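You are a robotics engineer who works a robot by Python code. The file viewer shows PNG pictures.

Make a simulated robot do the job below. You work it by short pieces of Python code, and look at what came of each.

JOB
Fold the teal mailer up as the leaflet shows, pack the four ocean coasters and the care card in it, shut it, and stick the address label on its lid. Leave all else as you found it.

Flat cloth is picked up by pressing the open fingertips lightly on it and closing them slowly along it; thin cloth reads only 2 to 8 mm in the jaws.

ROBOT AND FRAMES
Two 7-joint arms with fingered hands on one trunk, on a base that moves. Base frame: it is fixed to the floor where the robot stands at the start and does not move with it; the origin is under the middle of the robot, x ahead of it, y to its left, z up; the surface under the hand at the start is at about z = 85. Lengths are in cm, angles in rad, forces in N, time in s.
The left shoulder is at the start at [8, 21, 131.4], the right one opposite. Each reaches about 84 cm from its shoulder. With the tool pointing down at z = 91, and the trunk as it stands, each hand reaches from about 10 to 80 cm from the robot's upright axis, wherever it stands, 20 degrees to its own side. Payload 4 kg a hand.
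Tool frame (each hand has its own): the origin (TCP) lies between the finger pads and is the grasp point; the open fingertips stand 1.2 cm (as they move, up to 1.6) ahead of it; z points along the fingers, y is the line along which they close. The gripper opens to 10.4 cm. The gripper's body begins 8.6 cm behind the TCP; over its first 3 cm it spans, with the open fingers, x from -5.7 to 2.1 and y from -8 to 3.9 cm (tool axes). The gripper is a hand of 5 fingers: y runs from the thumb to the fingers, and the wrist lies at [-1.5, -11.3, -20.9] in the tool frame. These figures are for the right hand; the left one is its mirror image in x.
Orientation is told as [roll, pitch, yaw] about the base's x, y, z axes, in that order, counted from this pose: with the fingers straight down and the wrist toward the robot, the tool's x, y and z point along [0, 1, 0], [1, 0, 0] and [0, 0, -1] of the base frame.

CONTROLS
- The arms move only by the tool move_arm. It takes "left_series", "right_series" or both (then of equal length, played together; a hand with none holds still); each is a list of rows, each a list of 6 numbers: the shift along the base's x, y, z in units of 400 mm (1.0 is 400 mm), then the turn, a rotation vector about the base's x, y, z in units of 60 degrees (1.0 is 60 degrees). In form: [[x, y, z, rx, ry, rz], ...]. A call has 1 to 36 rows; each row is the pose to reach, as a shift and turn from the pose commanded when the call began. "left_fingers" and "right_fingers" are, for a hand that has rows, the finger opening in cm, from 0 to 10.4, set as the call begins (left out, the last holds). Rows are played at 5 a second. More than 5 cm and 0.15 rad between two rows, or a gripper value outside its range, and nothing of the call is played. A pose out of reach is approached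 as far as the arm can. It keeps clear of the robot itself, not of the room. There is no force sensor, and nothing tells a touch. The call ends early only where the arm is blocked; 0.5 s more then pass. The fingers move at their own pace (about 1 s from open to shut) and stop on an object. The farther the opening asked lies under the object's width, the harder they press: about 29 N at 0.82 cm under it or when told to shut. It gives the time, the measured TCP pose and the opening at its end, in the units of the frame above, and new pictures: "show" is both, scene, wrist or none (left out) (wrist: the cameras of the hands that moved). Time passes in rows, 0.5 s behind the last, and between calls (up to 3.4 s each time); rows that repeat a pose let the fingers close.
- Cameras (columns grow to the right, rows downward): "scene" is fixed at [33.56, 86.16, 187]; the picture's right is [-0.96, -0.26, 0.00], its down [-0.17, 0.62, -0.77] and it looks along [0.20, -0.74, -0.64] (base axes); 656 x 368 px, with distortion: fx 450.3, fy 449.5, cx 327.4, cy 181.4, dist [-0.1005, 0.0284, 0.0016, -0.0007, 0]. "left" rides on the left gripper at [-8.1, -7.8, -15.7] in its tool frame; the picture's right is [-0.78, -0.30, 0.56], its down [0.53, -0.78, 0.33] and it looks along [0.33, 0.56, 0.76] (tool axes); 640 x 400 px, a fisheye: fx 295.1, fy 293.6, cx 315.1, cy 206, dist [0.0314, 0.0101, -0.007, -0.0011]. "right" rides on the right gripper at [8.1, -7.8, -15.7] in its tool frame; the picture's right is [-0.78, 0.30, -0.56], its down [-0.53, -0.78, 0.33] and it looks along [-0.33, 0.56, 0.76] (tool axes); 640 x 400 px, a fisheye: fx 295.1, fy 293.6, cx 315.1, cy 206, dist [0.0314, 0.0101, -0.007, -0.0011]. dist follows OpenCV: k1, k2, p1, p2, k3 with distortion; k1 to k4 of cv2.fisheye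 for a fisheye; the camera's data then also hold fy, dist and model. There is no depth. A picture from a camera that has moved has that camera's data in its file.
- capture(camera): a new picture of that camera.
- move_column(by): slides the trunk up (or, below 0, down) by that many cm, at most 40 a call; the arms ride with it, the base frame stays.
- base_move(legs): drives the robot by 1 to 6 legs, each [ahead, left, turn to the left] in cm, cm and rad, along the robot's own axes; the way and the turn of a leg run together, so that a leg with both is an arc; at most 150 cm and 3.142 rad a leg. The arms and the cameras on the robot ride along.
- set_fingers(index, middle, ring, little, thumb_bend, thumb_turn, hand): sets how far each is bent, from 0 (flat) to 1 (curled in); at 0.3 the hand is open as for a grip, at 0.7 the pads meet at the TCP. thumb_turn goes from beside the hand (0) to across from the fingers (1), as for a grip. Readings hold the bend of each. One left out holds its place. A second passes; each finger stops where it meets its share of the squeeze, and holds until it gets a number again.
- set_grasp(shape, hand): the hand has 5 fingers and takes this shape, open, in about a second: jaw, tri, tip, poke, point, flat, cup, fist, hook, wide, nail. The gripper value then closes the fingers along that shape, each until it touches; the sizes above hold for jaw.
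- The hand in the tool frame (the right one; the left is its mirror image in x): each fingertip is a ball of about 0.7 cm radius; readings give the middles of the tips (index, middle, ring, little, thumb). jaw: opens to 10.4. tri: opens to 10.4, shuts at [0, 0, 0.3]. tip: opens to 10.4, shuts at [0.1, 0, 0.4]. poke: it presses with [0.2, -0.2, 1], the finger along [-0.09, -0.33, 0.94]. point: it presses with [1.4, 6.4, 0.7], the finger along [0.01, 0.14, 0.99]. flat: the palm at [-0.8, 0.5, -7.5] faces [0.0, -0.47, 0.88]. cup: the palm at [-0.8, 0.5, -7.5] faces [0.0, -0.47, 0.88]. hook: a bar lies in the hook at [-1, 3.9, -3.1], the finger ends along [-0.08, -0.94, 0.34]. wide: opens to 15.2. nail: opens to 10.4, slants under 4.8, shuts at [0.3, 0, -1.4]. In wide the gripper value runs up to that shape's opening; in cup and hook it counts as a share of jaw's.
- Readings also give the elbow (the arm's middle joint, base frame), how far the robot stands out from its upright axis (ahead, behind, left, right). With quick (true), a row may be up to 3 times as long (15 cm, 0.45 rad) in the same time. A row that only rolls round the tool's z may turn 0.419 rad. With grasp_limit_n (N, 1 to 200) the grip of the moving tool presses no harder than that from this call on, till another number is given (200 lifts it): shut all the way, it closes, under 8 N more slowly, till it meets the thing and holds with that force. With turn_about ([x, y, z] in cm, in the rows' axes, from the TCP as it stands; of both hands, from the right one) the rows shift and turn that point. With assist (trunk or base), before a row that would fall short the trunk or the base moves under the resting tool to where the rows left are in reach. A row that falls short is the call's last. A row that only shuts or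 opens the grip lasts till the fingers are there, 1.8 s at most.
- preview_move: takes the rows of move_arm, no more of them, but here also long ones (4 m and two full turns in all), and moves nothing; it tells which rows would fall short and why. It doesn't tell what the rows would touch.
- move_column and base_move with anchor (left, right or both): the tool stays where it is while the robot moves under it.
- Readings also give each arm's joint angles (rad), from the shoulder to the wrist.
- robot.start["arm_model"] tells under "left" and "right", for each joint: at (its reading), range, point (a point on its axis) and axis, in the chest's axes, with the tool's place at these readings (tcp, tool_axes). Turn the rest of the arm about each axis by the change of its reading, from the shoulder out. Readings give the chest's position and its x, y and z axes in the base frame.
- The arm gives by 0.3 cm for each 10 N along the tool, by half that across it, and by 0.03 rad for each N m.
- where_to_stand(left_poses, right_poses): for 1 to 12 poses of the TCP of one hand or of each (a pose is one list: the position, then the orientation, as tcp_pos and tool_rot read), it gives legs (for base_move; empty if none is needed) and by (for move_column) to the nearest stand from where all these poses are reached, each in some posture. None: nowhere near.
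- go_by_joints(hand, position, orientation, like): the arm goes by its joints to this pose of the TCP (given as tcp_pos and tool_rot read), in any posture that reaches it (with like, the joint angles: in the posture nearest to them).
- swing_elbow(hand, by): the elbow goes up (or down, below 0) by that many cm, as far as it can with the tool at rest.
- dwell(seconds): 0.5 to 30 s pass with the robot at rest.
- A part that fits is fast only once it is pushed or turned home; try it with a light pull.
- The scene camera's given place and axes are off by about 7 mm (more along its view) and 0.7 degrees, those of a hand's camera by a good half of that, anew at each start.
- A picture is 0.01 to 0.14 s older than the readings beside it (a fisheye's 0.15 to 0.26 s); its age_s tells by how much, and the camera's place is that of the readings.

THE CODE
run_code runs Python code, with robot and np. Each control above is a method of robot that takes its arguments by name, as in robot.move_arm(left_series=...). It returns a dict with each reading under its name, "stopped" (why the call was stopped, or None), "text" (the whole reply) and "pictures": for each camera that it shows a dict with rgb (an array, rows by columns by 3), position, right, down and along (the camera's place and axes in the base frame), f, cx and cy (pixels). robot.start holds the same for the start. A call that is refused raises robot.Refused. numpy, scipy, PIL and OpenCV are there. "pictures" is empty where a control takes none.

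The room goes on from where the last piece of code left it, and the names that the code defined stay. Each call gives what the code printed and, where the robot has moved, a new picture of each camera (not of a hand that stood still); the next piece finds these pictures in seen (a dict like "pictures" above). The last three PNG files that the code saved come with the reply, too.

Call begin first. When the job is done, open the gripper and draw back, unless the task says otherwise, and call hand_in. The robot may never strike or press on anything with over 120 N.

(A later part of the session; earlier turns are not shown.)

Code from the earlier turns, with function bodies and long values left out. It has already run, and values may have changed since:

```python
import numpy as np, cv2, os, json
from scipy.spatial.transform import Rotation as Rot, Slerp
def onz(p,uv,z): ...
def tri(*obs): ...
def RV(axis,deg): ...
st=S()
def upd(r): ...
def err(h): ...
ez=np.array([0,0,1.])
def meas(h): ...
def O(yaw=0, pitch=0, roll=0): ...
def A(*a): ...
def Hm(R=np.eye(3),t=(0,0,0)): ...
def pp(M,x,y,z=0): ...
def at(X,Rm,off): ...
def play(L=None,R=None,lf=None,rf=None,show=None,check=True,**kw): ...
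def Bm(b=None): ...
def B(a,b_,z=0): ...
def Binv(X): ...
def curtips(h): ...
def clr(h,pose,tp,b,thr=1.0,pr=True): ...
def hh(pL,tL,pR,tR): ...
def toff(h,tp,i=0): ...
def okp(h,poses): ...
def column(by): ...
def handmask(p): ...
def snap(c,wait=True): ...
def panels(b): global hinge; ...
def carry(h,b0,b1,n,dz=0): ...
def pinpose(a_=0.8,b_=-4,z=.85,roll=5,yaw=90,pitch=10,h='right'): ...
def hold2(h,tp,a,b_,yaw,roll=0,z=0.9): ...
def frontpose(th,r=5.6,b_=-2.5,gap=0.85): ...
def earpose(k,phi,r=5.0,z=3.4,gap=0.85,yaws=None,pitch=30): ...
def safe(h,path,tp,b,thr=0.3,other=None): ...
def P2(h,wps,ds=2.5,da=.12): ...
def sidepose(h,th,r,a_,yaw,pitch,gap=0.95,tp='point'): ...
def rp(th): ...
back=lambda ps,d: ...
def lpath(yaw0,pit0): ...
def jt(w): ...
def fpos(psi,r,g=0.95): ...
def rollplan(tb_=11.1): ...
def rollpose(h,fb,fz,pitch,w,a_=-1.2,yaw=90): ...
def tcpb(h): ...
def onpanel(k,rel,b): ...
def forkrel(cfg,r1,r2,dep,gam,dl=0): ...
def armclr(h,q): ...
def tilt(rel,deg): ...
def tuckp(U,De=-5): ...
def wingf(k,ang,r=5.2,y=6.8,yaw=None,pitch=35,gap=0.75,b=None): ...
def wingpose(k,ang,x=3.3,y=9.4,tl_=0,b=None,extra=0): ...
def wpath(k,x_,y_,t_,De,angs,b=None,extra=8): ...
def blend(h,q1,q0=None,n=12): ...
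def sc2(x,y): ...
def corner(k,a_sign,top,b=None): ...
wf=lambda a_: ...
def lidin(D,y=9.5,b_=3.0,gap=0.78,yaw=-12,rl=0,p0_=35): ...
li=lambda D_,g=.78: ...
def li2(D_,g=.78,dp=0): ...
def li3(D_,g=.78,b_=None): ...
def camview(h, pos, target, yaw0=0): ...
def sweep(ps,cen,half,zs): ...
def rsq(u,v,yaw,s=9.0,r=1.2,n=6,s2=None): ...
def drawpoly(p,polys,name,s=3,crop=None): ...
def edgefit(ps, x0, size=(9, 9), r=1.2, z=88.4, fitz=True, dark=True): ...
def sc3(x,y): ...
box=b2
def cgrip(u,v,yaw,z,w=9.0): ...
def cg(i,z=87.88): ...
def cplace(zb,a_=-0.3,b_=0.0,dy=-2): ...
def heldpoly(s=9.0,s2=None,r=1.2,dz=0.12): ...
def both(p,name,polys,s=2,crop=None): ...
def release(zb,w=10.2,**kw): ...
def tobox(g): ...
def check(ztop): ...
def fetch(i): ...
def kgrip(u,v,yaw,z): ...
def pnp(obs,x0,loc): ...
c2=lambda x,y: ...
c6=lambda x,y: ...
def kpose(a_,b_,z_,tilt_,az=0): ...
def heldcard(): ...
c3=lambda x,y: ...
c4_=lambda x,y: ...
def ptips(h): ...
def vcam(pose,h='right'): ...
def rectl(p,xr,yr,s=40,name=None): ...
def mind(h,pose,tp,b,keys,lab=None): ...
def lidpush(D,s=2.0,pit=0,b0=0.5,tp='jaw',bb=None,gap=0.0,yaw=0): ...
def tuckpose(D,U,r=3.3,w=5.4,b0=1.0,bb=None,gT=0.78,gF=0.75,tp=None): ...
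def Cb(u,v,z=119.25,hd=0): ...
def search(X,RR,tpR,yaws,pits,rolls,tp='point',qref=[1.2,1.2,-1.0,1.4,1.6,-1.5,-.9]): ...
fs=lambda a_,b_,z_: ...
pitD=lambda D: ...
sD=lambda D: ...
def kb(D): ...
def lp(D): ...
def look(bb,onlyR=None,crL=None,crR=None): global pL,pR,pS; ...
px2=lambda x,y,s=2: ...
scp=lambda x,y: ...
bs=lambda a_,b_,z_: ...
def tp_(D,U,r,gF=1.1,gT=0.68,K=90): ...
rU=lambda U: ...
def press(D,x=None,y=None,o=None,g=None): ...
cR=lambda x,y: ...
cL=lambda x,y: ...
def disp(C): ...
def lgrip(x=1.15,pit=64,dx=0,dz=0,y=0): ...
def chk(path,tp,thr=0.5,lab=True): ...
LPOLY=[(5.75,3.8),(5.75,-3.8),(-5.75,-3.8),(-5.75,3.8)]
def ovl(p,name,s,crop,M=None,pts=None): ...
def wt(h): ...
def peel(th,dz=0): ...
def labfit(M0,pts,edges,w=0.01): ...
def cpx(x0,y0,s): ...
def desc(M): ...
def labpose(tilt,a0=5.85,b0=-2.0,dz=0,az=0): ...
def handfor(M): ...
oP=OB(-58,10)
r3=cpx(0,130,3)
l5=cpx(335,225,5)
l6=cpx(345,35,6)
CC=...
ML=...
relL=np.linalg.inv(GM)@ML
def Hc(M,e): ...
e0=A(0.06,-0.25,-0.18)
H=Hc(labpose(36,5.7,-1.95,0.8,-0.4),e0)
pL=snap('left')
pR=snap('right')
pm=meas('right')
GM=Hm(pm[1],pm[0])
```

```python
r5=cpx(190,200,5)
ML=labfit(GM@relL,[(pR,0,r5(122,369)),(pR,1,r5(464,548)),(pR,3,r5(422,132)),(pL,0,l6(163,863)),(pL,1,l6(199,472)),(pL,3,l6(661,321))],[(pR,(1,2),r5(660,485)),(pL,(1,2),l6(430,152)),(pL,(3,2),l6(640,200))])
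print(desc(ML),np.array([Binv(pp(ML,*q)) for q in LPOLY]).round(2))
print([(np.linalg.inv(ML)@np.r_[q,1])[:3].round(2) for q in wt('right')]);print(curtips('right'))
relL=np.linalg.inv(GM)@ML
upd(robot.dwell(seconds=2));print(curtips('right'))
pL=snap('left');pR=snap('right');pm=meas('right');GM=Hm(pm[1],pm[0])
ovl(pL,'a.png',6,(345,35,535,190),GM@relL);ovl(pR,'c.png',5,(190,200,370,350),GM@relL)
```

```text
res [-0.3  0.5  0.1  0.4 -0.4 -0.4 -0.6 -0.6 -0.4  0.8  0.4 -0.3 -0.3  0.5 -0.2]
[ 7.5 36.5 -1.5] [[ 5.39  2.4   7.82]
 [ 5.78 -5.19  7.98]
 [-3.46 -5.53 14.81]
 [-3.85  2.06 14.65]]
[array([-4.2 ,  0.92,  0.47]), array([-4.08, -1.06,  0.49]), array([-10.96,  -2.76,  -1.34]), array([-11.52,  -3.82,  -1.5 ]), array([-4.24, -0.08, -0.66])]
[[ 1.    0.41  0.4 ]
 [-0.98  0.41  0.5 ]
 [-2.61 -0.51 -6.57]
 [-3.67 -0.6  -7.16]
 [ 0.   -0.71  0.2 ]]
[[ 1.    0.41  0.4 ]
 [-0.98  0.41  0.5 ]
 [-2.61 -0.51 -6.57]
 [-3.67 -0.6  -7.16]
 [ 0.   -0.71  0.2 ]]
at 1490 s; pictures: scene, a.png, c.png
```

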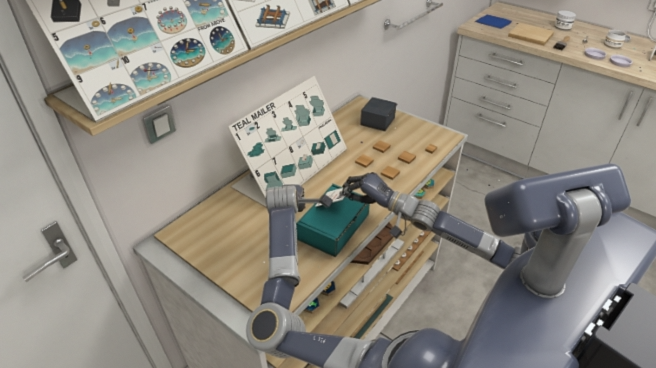

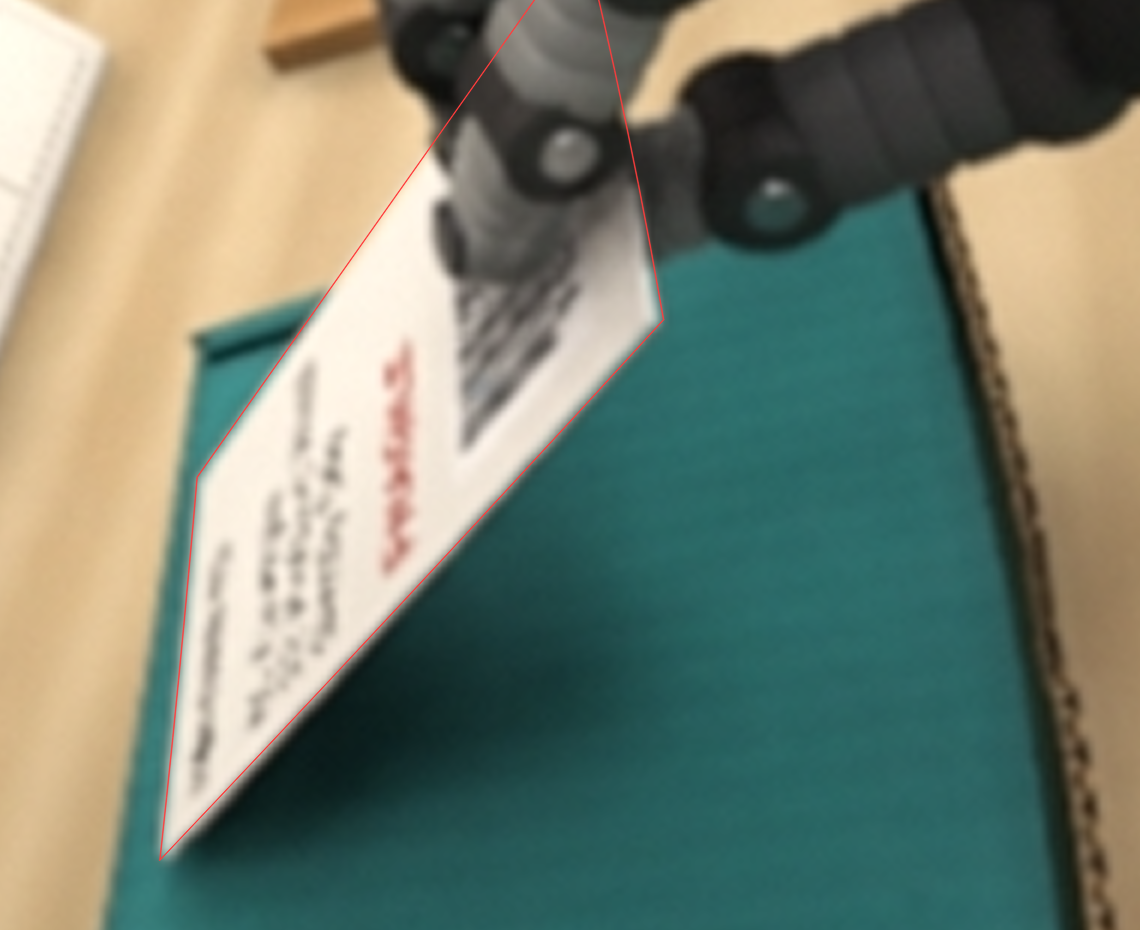

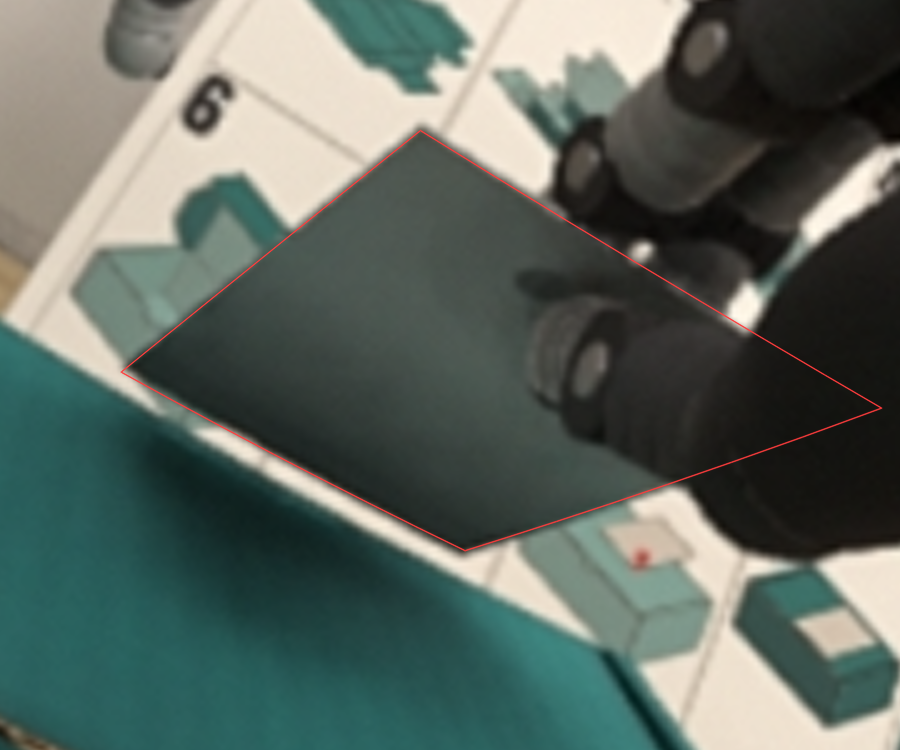

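```python
e0=A(0,-0.1,-0.1)
H=Hc(labpose(36,5.7,-1.95,0.6,-0.4),e0);H2=Hc(labpose(36,5.7,-1.95,-0.15,-0.4),e0)
play(R=P2('right',[H,H2],0.25,.012));print(err('right'),curtips('right'))
pL=snap('left');pR=snap('right');pm=meas('right');GM=Hm(pm[1],pm[0])
l6=cpx(345,45,6)
ovl(pL,'a.png',6,(345,45,535,200),labpose(36,5.7,-1.95,0,-0.4));ovl(pR,'c.png',5,(190,200,370,350),labpose(36,5.7,-1.95,0,-0.4))
```

```text
(array([-0.03, -0.14,  0.08]), array([-0.08,  0.19,  0.38])) [[ 0.85  0.42  0.37]
 [-0.86  0.37  0.33]
 [-2.61 -0.51 -6.57]
 [-3.67 -0.6  -7.16]
 [ 0.03 -0.68  0.18]]
at 1493 s; pictures: scene, right, a.png, c.png
```

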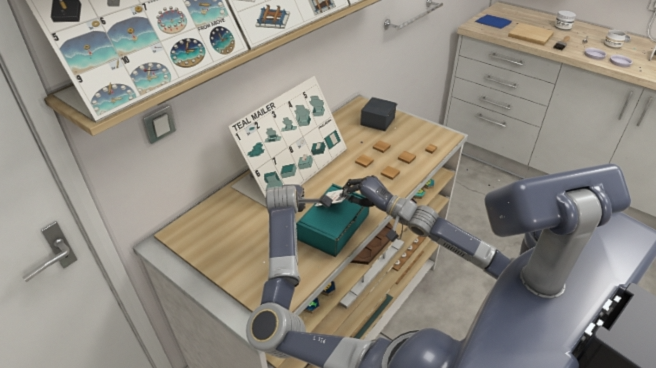

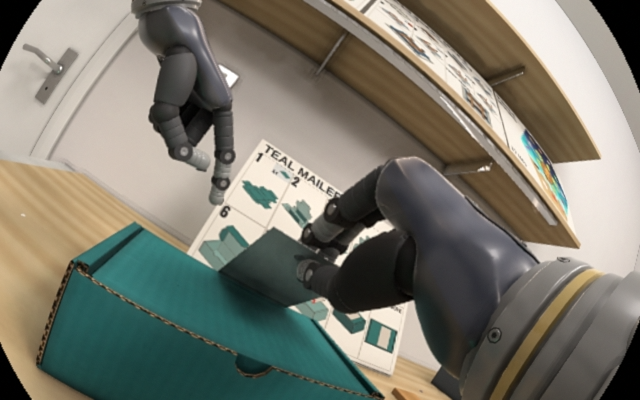

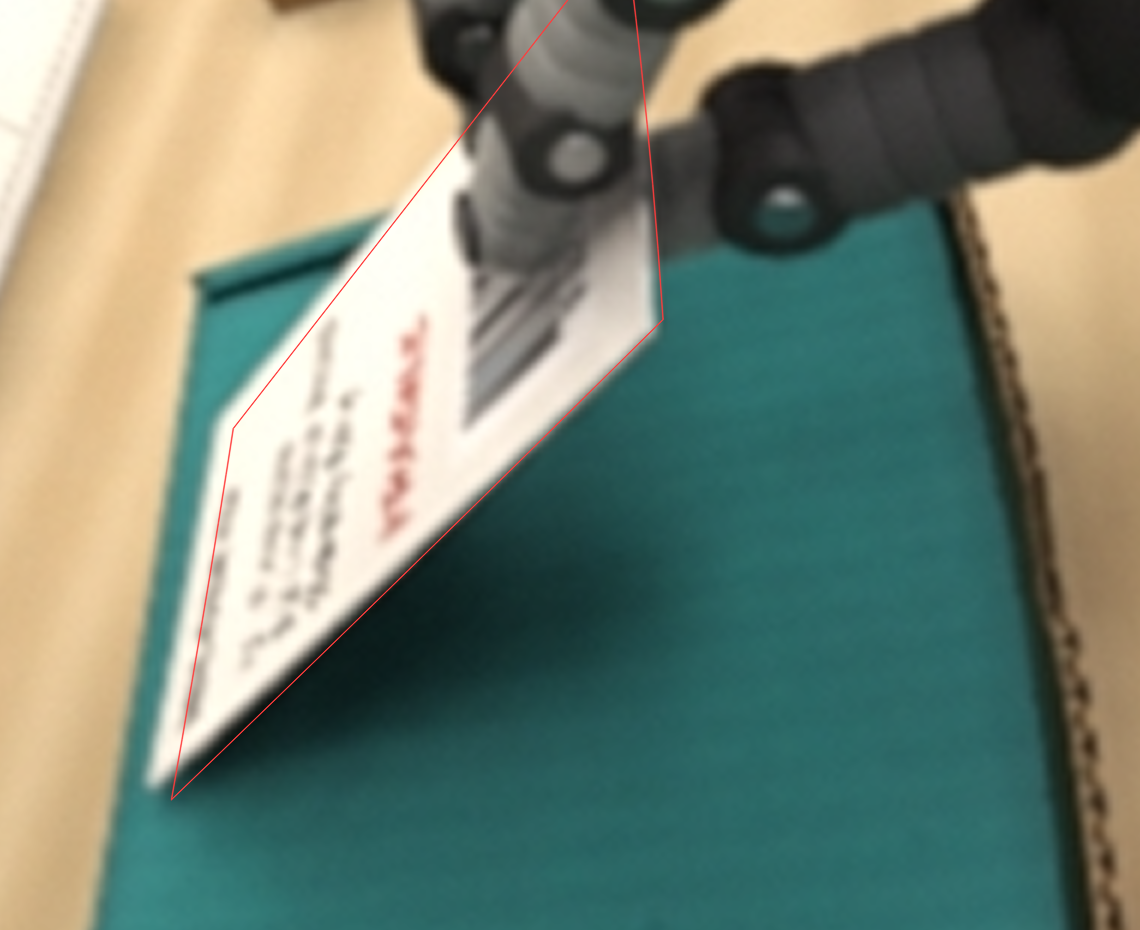

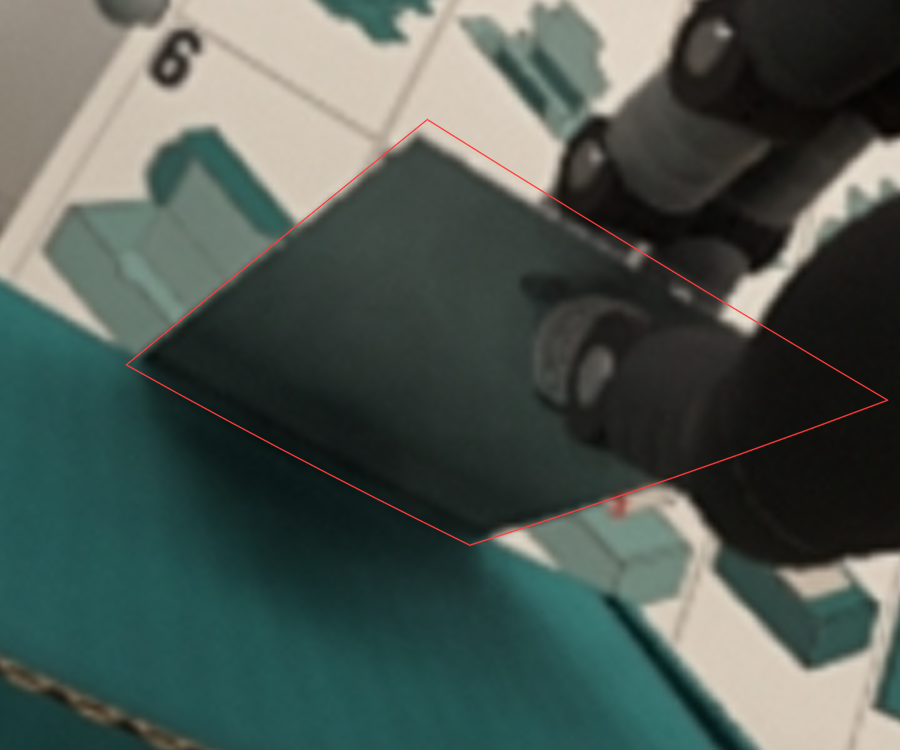

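```python
ML=labfit(GM@relL,[(pR,0,r5(138,356)),(pR,1,r5(480,536)),(pR,3,r5(418,137)),(pL,0,l6(147,790)),(pL,1,l6(218,416)),(pL,3,l6(657,331))],[(pR,(1,2),r5(660,485)),(pL,(1,2),l6(465,130)),(pL,(3,2),l6(643,200))])
print(desc(ML),np.array([Binv(pp(ML,*q)) for q in LPOLY]).round(2))
print([(np.linalg.inv(ML)@np.r_[q,1])[:3].round(2) for q in wt('right')],ptips('right'))
for px in [(147,790),(218,416),(92,925),(150,615),(190,345),(1068,925),(935,205)]: print(px,Binv(onz(pL,l6(*px),86.4+7.05)).round(2))
```

```text
res [ 0.1  0.3 -0.4  0.3  0.2 -0.3 -0.1 -0.5 -0.3  0.4 -0.4  0.4  0.1  0.4 -0.9]
[ 4.2 33.9 -0.1] [[ 6.11  1.65  7.15]
 [ 5.96 -5.95  7.16]
 [-3.59 -5.75 13.57]
 [-3.43  1.85 13.56]]
[array([-4.49,  0.82,  0.56]), array([-4.48, -0.89,  0.52]), array([-11.23,  -2.83,  -0.95]), array([-11.78,  -3.91,  -1.08]), array([-4.56, -0.01, -0.55])] [[-2.14 -1.16 13.32]
 [-2.18 -2.87 13.29]
 [-8.64 -4.67 15.84]
 [-9.19 -5.74 16.04]
 [-2.83 -1.98 12.45]]
(147, 790) [6.16 1.63 7.05]
(218, 416) [ 5.99 -6.13  7.05]
(92, 925) [6.68 3.89 7.05]
(150, 615) [ 6.69 -1.85  7.05]
(190, 345) [ 6.83 -8.26  7.05]
(1068, 925) [-6.53  5.36  7.05]
(935, 205) [-6.39 -6.95  7.05]
at 1493 s; pictures: none, as the robot has not moved
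```

```python
c0=st.cmd['right'];fa=Bm()[:3,0];fb=Bm()[:3,1];rr=10.28;th0=33.9
def lay(th,da=-0.25,db=0.12,dyaw=0.0):
    d=fa*(da-rr*(np.cos(np.radians(th))-np.cos(np.radians(th0))))+fb*db+ez*rr*(np.sin(np.radians(th))-np.sin(np.radians(th0)))
    return (c0[0]+d,RV(ez,dyaw)@c0[1])
path=[lay(33.9,-.12,.1,.4),lay(33.5,-.25,.15,.8)]+[lay(t,-.25,.12,.8) for t in np.arange(32,19.9,-1.5)]
play(R=path);print(err('right'),ptips('right'))
for t in (14,11,9): print(t,clr('right',lay(t),curtips('right'),box,1.0))
pL=snap('left');pR=snap('right');pm=meas('right');GM=Hm(pm[1],pm[0])
ovl(pL,'a.png',6,(345,45,535,210),labpose(20,5.8,-1.95,0.1,-0.4));ovl(pR,'c.png',4,(150,180,400,380),labpose(20,5.8,-1.95,0.1,-0.4))
```

```text
(array([ 0.05, -0.1 , -0.14]), array([ 0.29, -0.23,  0.01])) [[ -3.43  -1.01  10.87]
 [ -3.46  -2.72  10.83]
 [ -9.92  -4.59  13.31]
 [-10.47  -5.66  13.5 ]
 [ -4.19  -1.88   9.84]]
14 {'F:thumb_tip': 0.7, 'F:thumb': 0.6, 'D:thumb_tip': 0.6, 'D:thumb': 0.6, 'U:thumb_tip': 0.6, 'U:thumb': 0.5}
11 {'F:thumb_tip': 0.2, 'F:thumb': 0.1, 'D:thumb_tip': 0.1, 'D:thumb': 0.1, 'U:thumb_tip': 0.0, 'U:thumb': -0.0}
9 {'F:thumb_tip': -0.2, 'F:thumb': -0.2, 'D:thumb_tip': -0.2, 'D:thumb': -0.3, 'U:thumb_tip': -0.3, 'U:thumb': -0.3}
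at 1498 s; pictures: scene, right, a.png, c.png
```

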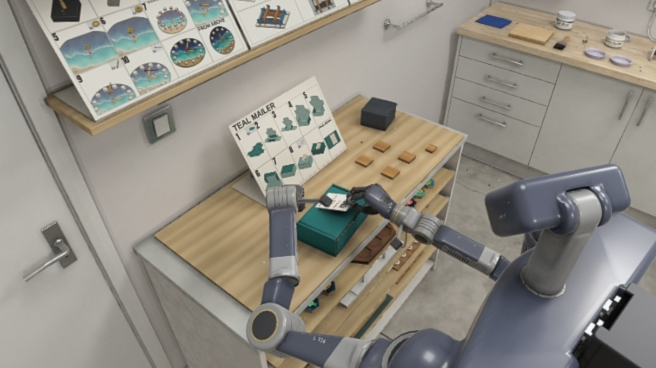

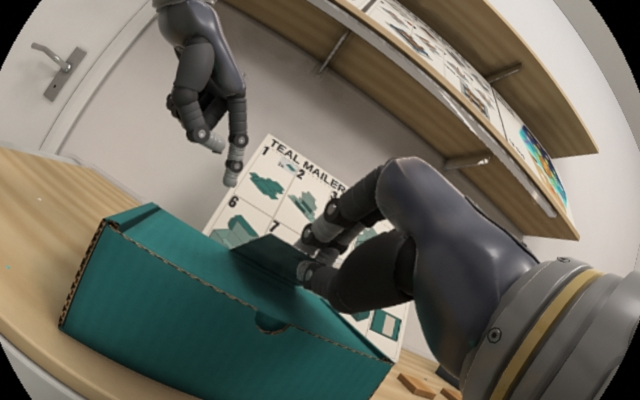

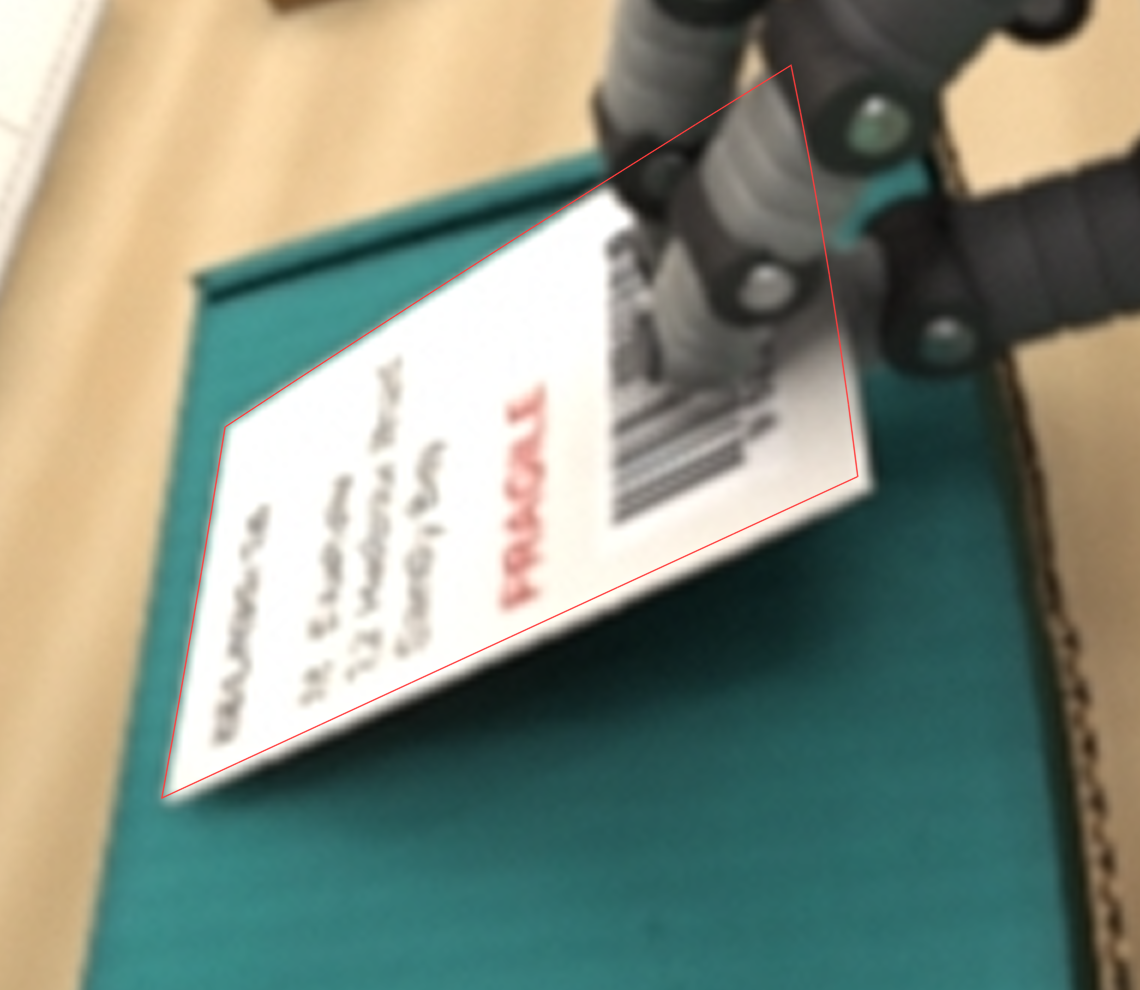

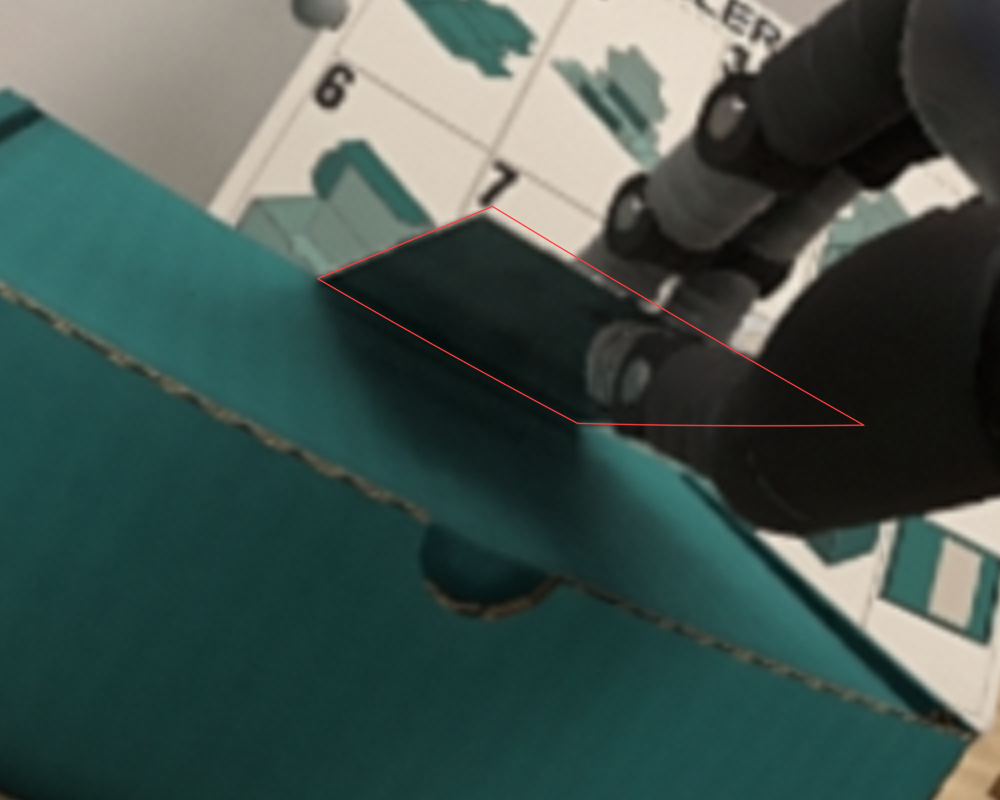

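```python
play(R=[lay(t,-.2,.1,.8) for t in (19,18,17)])
tPm=toff('left',curtips('left'));lfp=lambda a_,b_,z_:at(B(a_,b_,z_),oP,tPm)
pathL=P2('left',[lfp(5.2,-1.0,11),lfp(5.0,-2.1,9.3),lfp(5.0,-2.1,8.6)],1.0)
print(min(hh(p_,'point',st.cmd['right'],curtips('right'))[0] for p_ in pathL),okp('left',pathL))
play(L=pathL);print(err('left'),Binv(wt('left')[0]).round(2),st.r['left_joint angles'])
pL=snap('left');pR=snap('right')
ovl(pL,'a.png',4,(230,60,480,290),None,wt('left')[:1]);ovl(pR,'c.png',5,(180,150,380,320),None,wt('left')[:1])
```

```text
4.7 every row is in reach
(array([ 0.13, -0.14, -0.07]), array([ 0.08,  0.13, -0.09])) [ 5.11 -2.25  8.52] [0.049, 1.299, -1.148, 0.871, 1.077, -0.878, 0.019]
at 1503 s; pictures: scene, right, left, a.png, c.png
```

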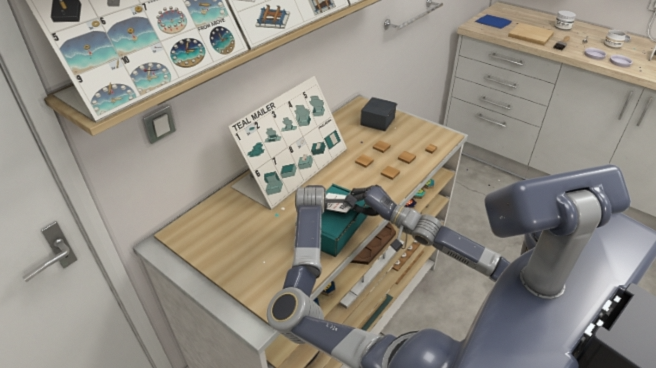

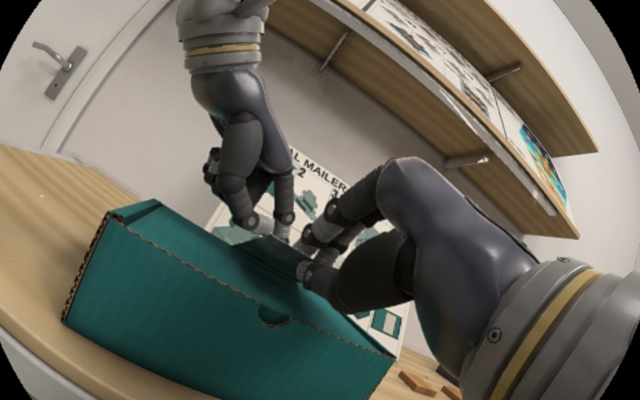

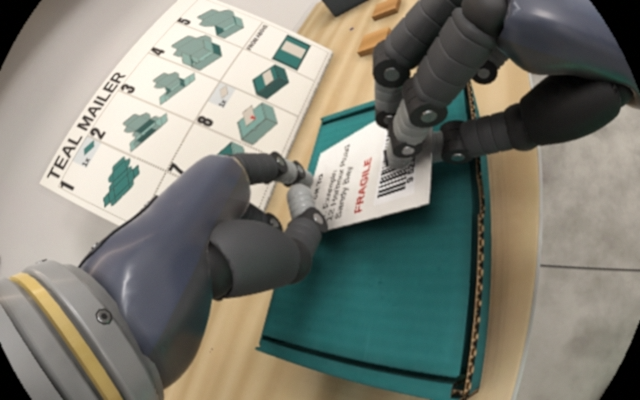

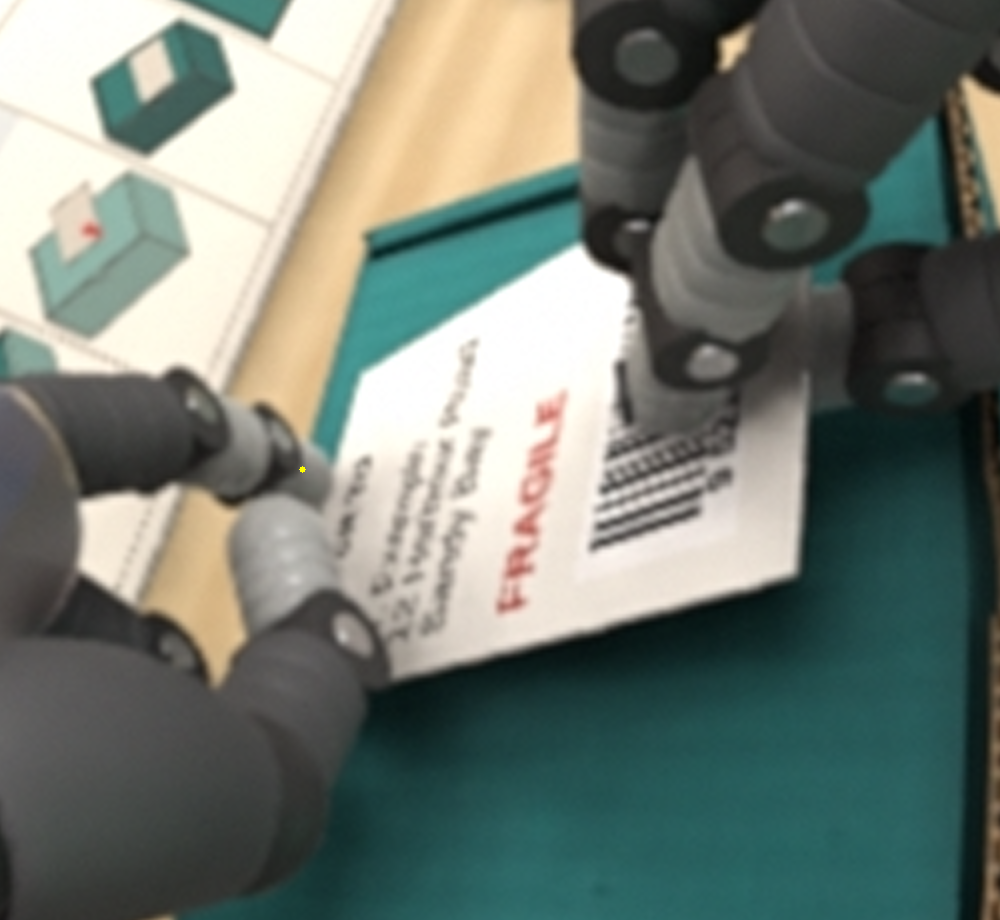

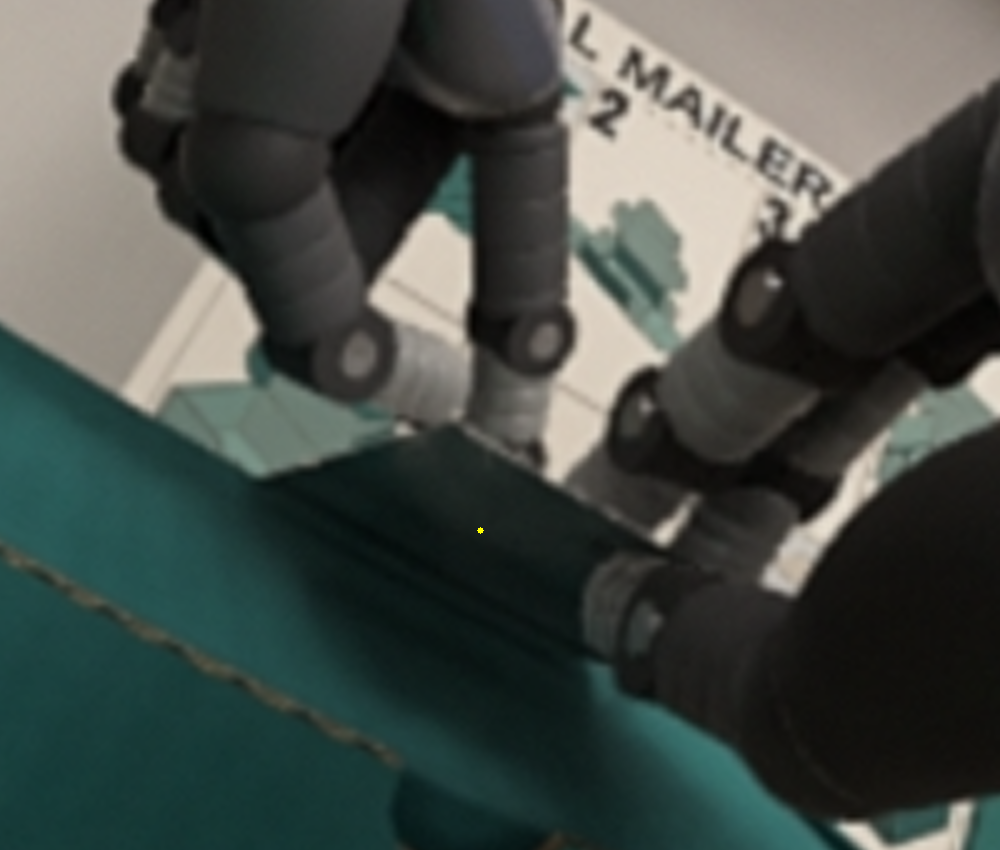

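```python
play(L=P2('left',[lfp(4.7,-1.9,8.5),lfp(4.7,-1.9,8.05)],0.12));print(err('left'),Binv(wt('left')[0]).round(2),curtips('left')[0],st.r['left_bend'],err('right'),curtips('right')[[0,1,4]])
pL=snap('left');ovl(pL,'b.png',4,(230,60,480,290))
upd(robot.set_fingers(index=0.55,middle=0.55,thumb_bend=0.69,hand='right'));upd(robot.dwell(seconds=1.0))
print(ptips('right'),st.r['right_bend'])
pL=snap('left');pR=snap('right')
ovl(pL,'a.png',4,(230,60,480,290));ovl(pR,'c.png',5,(180,150,380,320))
```

```text
(array([0.13, 0.07, 0.04]), array([-0.18,  0.  , -0.04])) [ 4.86 -1.95  8.14] [ 1.38  6.45 -0.06] [0.28, 1.0, 1.0, 1.0, 0.98, 0.87] (array([0.07, 0.04, 0.01]), array([ 0.23, -0.18, -0.09])) [[ 0.85  0.42  0.37]
 [-0.86  0.37  0.33]
 [-0.02 -0.85  0.17]]
[[ -2.76  -0.53  11.76]
 [ -2.36  -2.34  12.17]
 [-10.01  -4.48  12.94]
 [-10.55  -5.55  13.13]
 [ -4.23  -1.76   9.33]] [0.59, 0.55, 1.0, 1.0, 0.69, 1.0]
at 1510 s; pictures: scene, right, left, b.png, a.png, c.png
```

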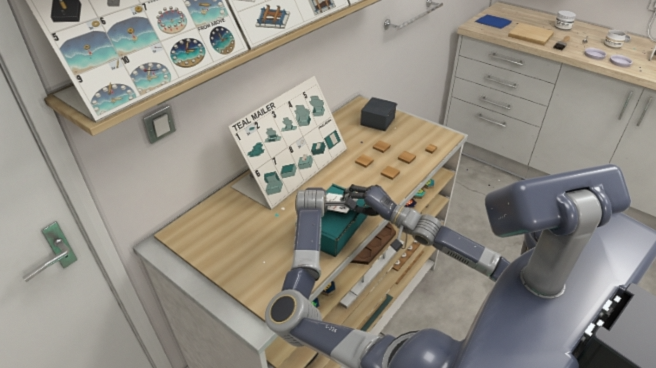

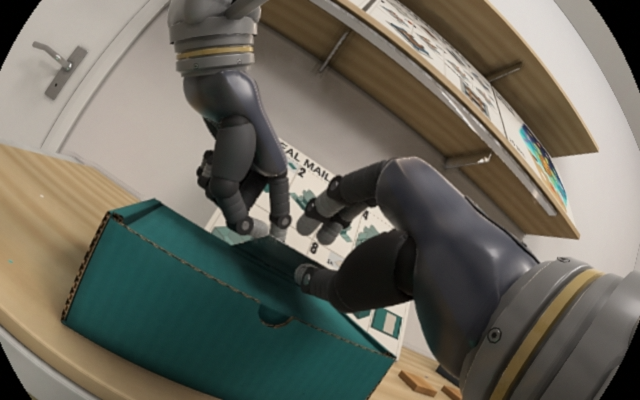

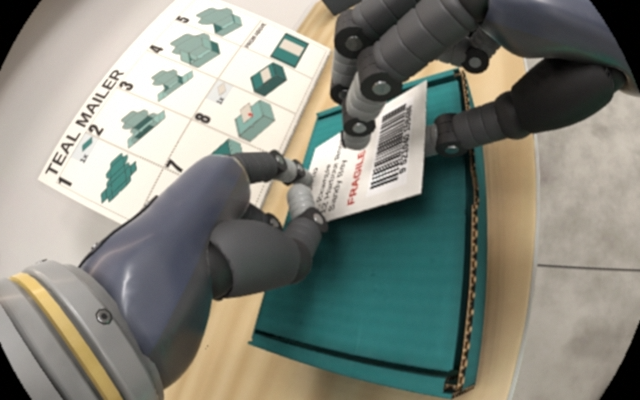

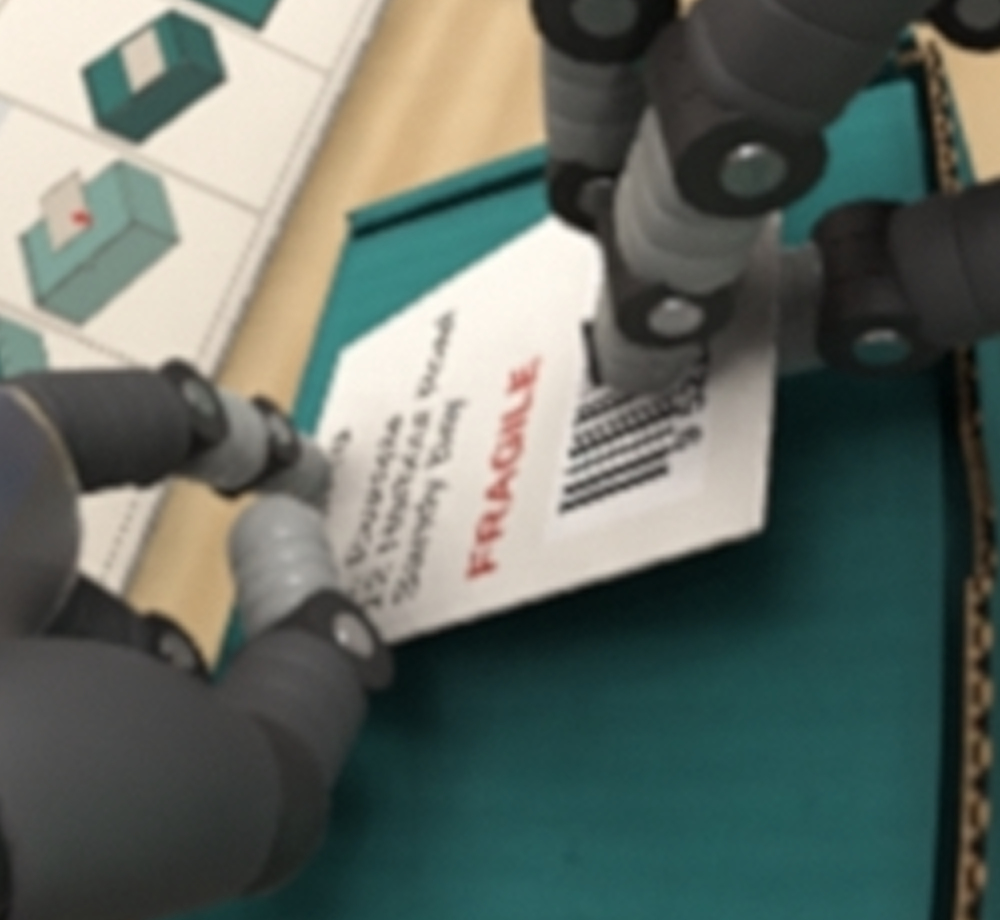

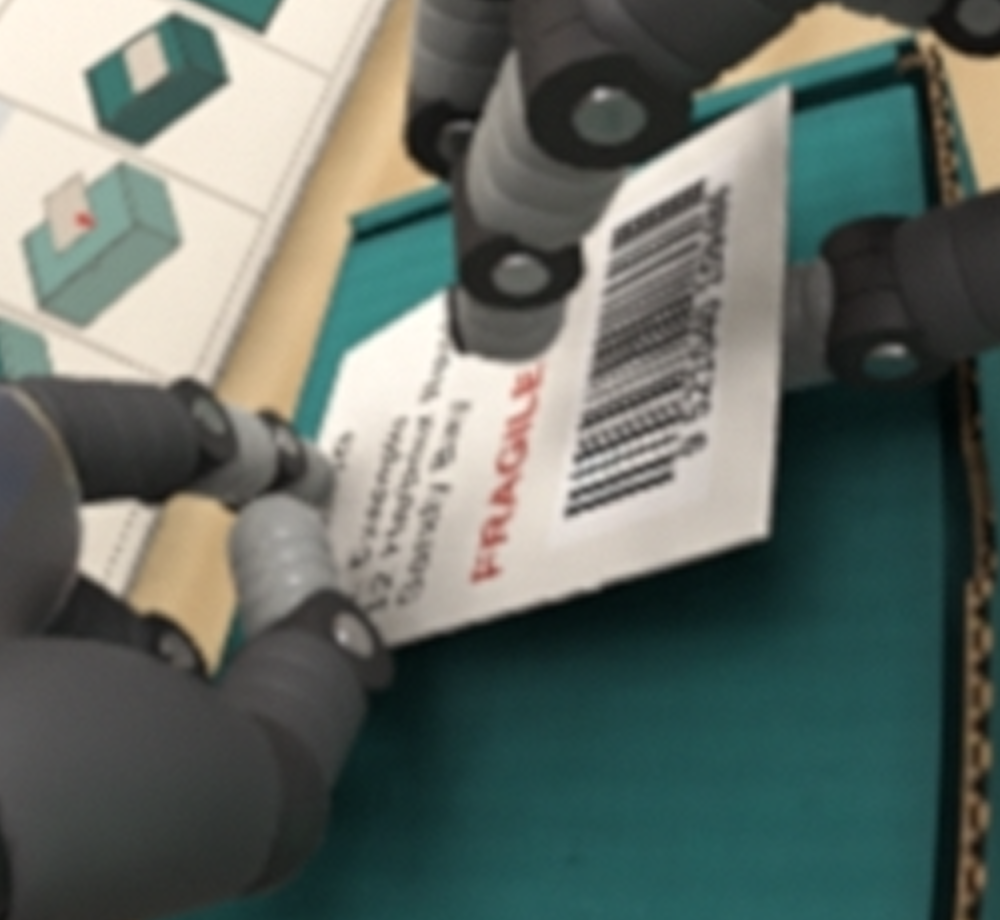

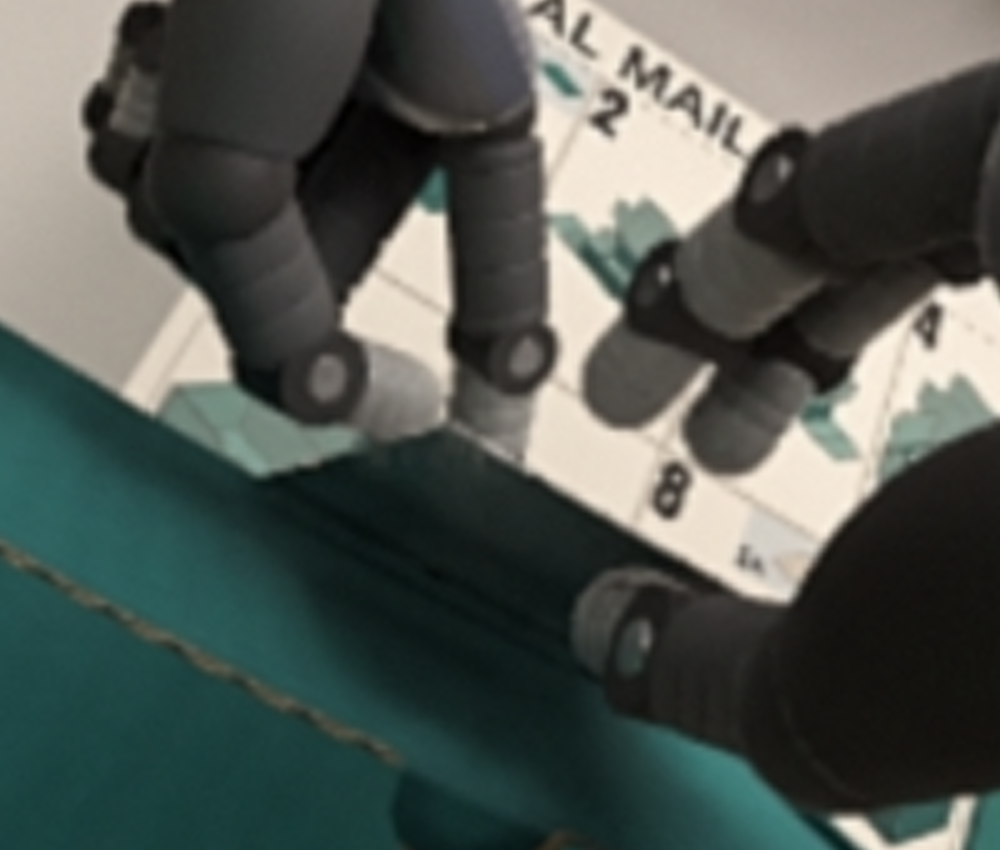

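```python
play(L=[lfp(4.7,-1.9,7.98),lfp(4.7,-1.9,7.9)])
c1=st.cmd['right'];wd=lambda d,z:(c1[0]-fa*d+ez*z,c1[1])
play(R=[wd(d,d*0.22) for d in np.arange(.1,.71,.1)])
print(err('left'),Binv(wt('left')[0]).round(2),curtips('left')[0],ptips('right')[4])
pL=snap('left');pR=snap('right')
ovl(pL,'a.png',4,(230,60,480,290));ovl(pR,'c.png',5,(180,150,380,320))
```

```text
(array([0.24, 0.03, 0.16]), array([-0.56, -0.07,  0.1 ])) [ 4.91 -1.86  8.02] [1.37 6.29 0.04] [-5.   -1.74 10.15]
at 1514 s; pictures: scene, right, a.png, c.png
```

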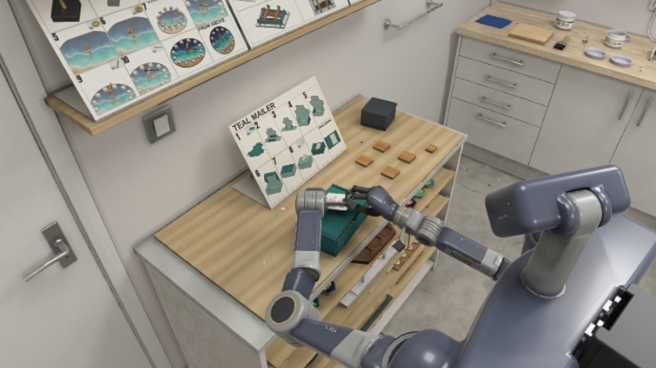

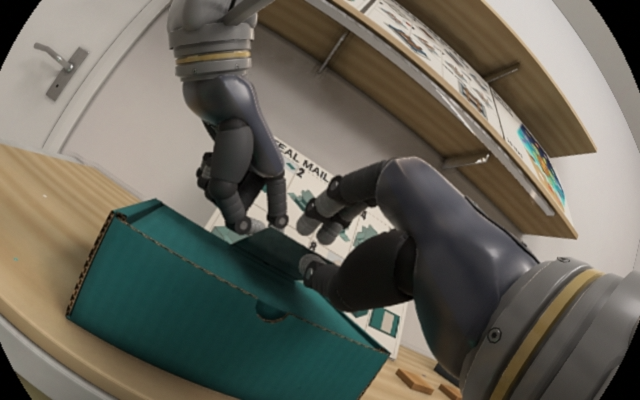

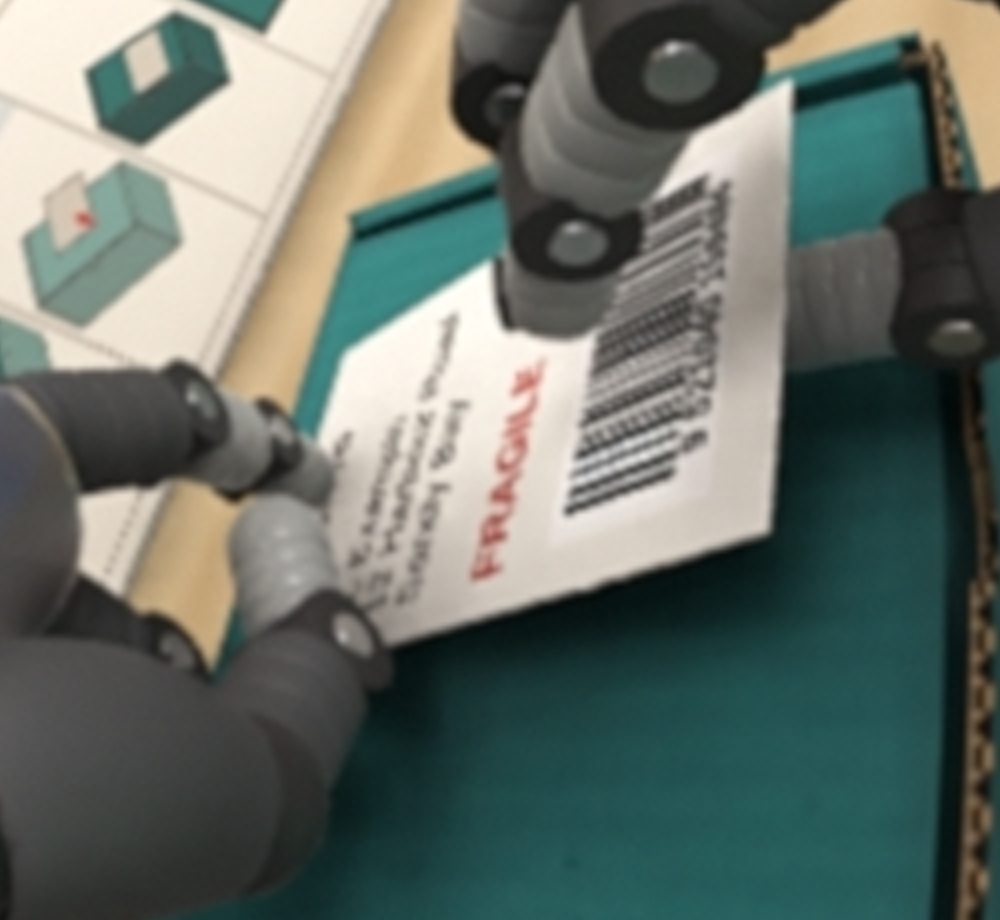

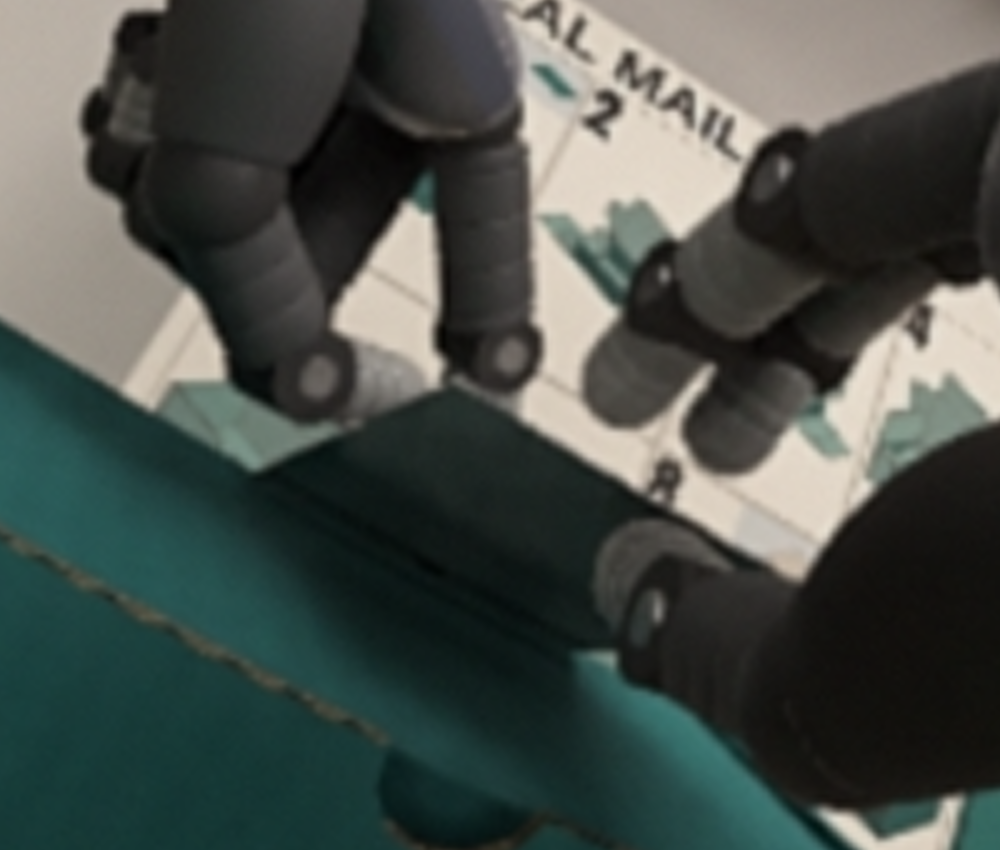

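```python
play(R=[wd(d,0.15-(d-.7)*0.45) for d in np.arange(.85,2.8,.15)]+[wd(3.4,-.75),wd(4,-.5)])
upd(robot.dwell(seconds=0.6))
print(err('left'),Binv(wt('left')[0]).round(2),ptips('right')[4])
pL=snap('left');pR=snap('right')
ovl(pL,'a.png',4,(230,60,510,290));ovl(pR,'c.png',4,(130,150,400,350))
```

```text
(array([ 0.11, -0.03, -0.07]), array([-0.22,  0.05, -0.17])) [ 4.68 -1.92  7.74] [-8.44 -1.86  8.92]
at 1519 s; pictures: scene, right, left, a.png, c.png
```

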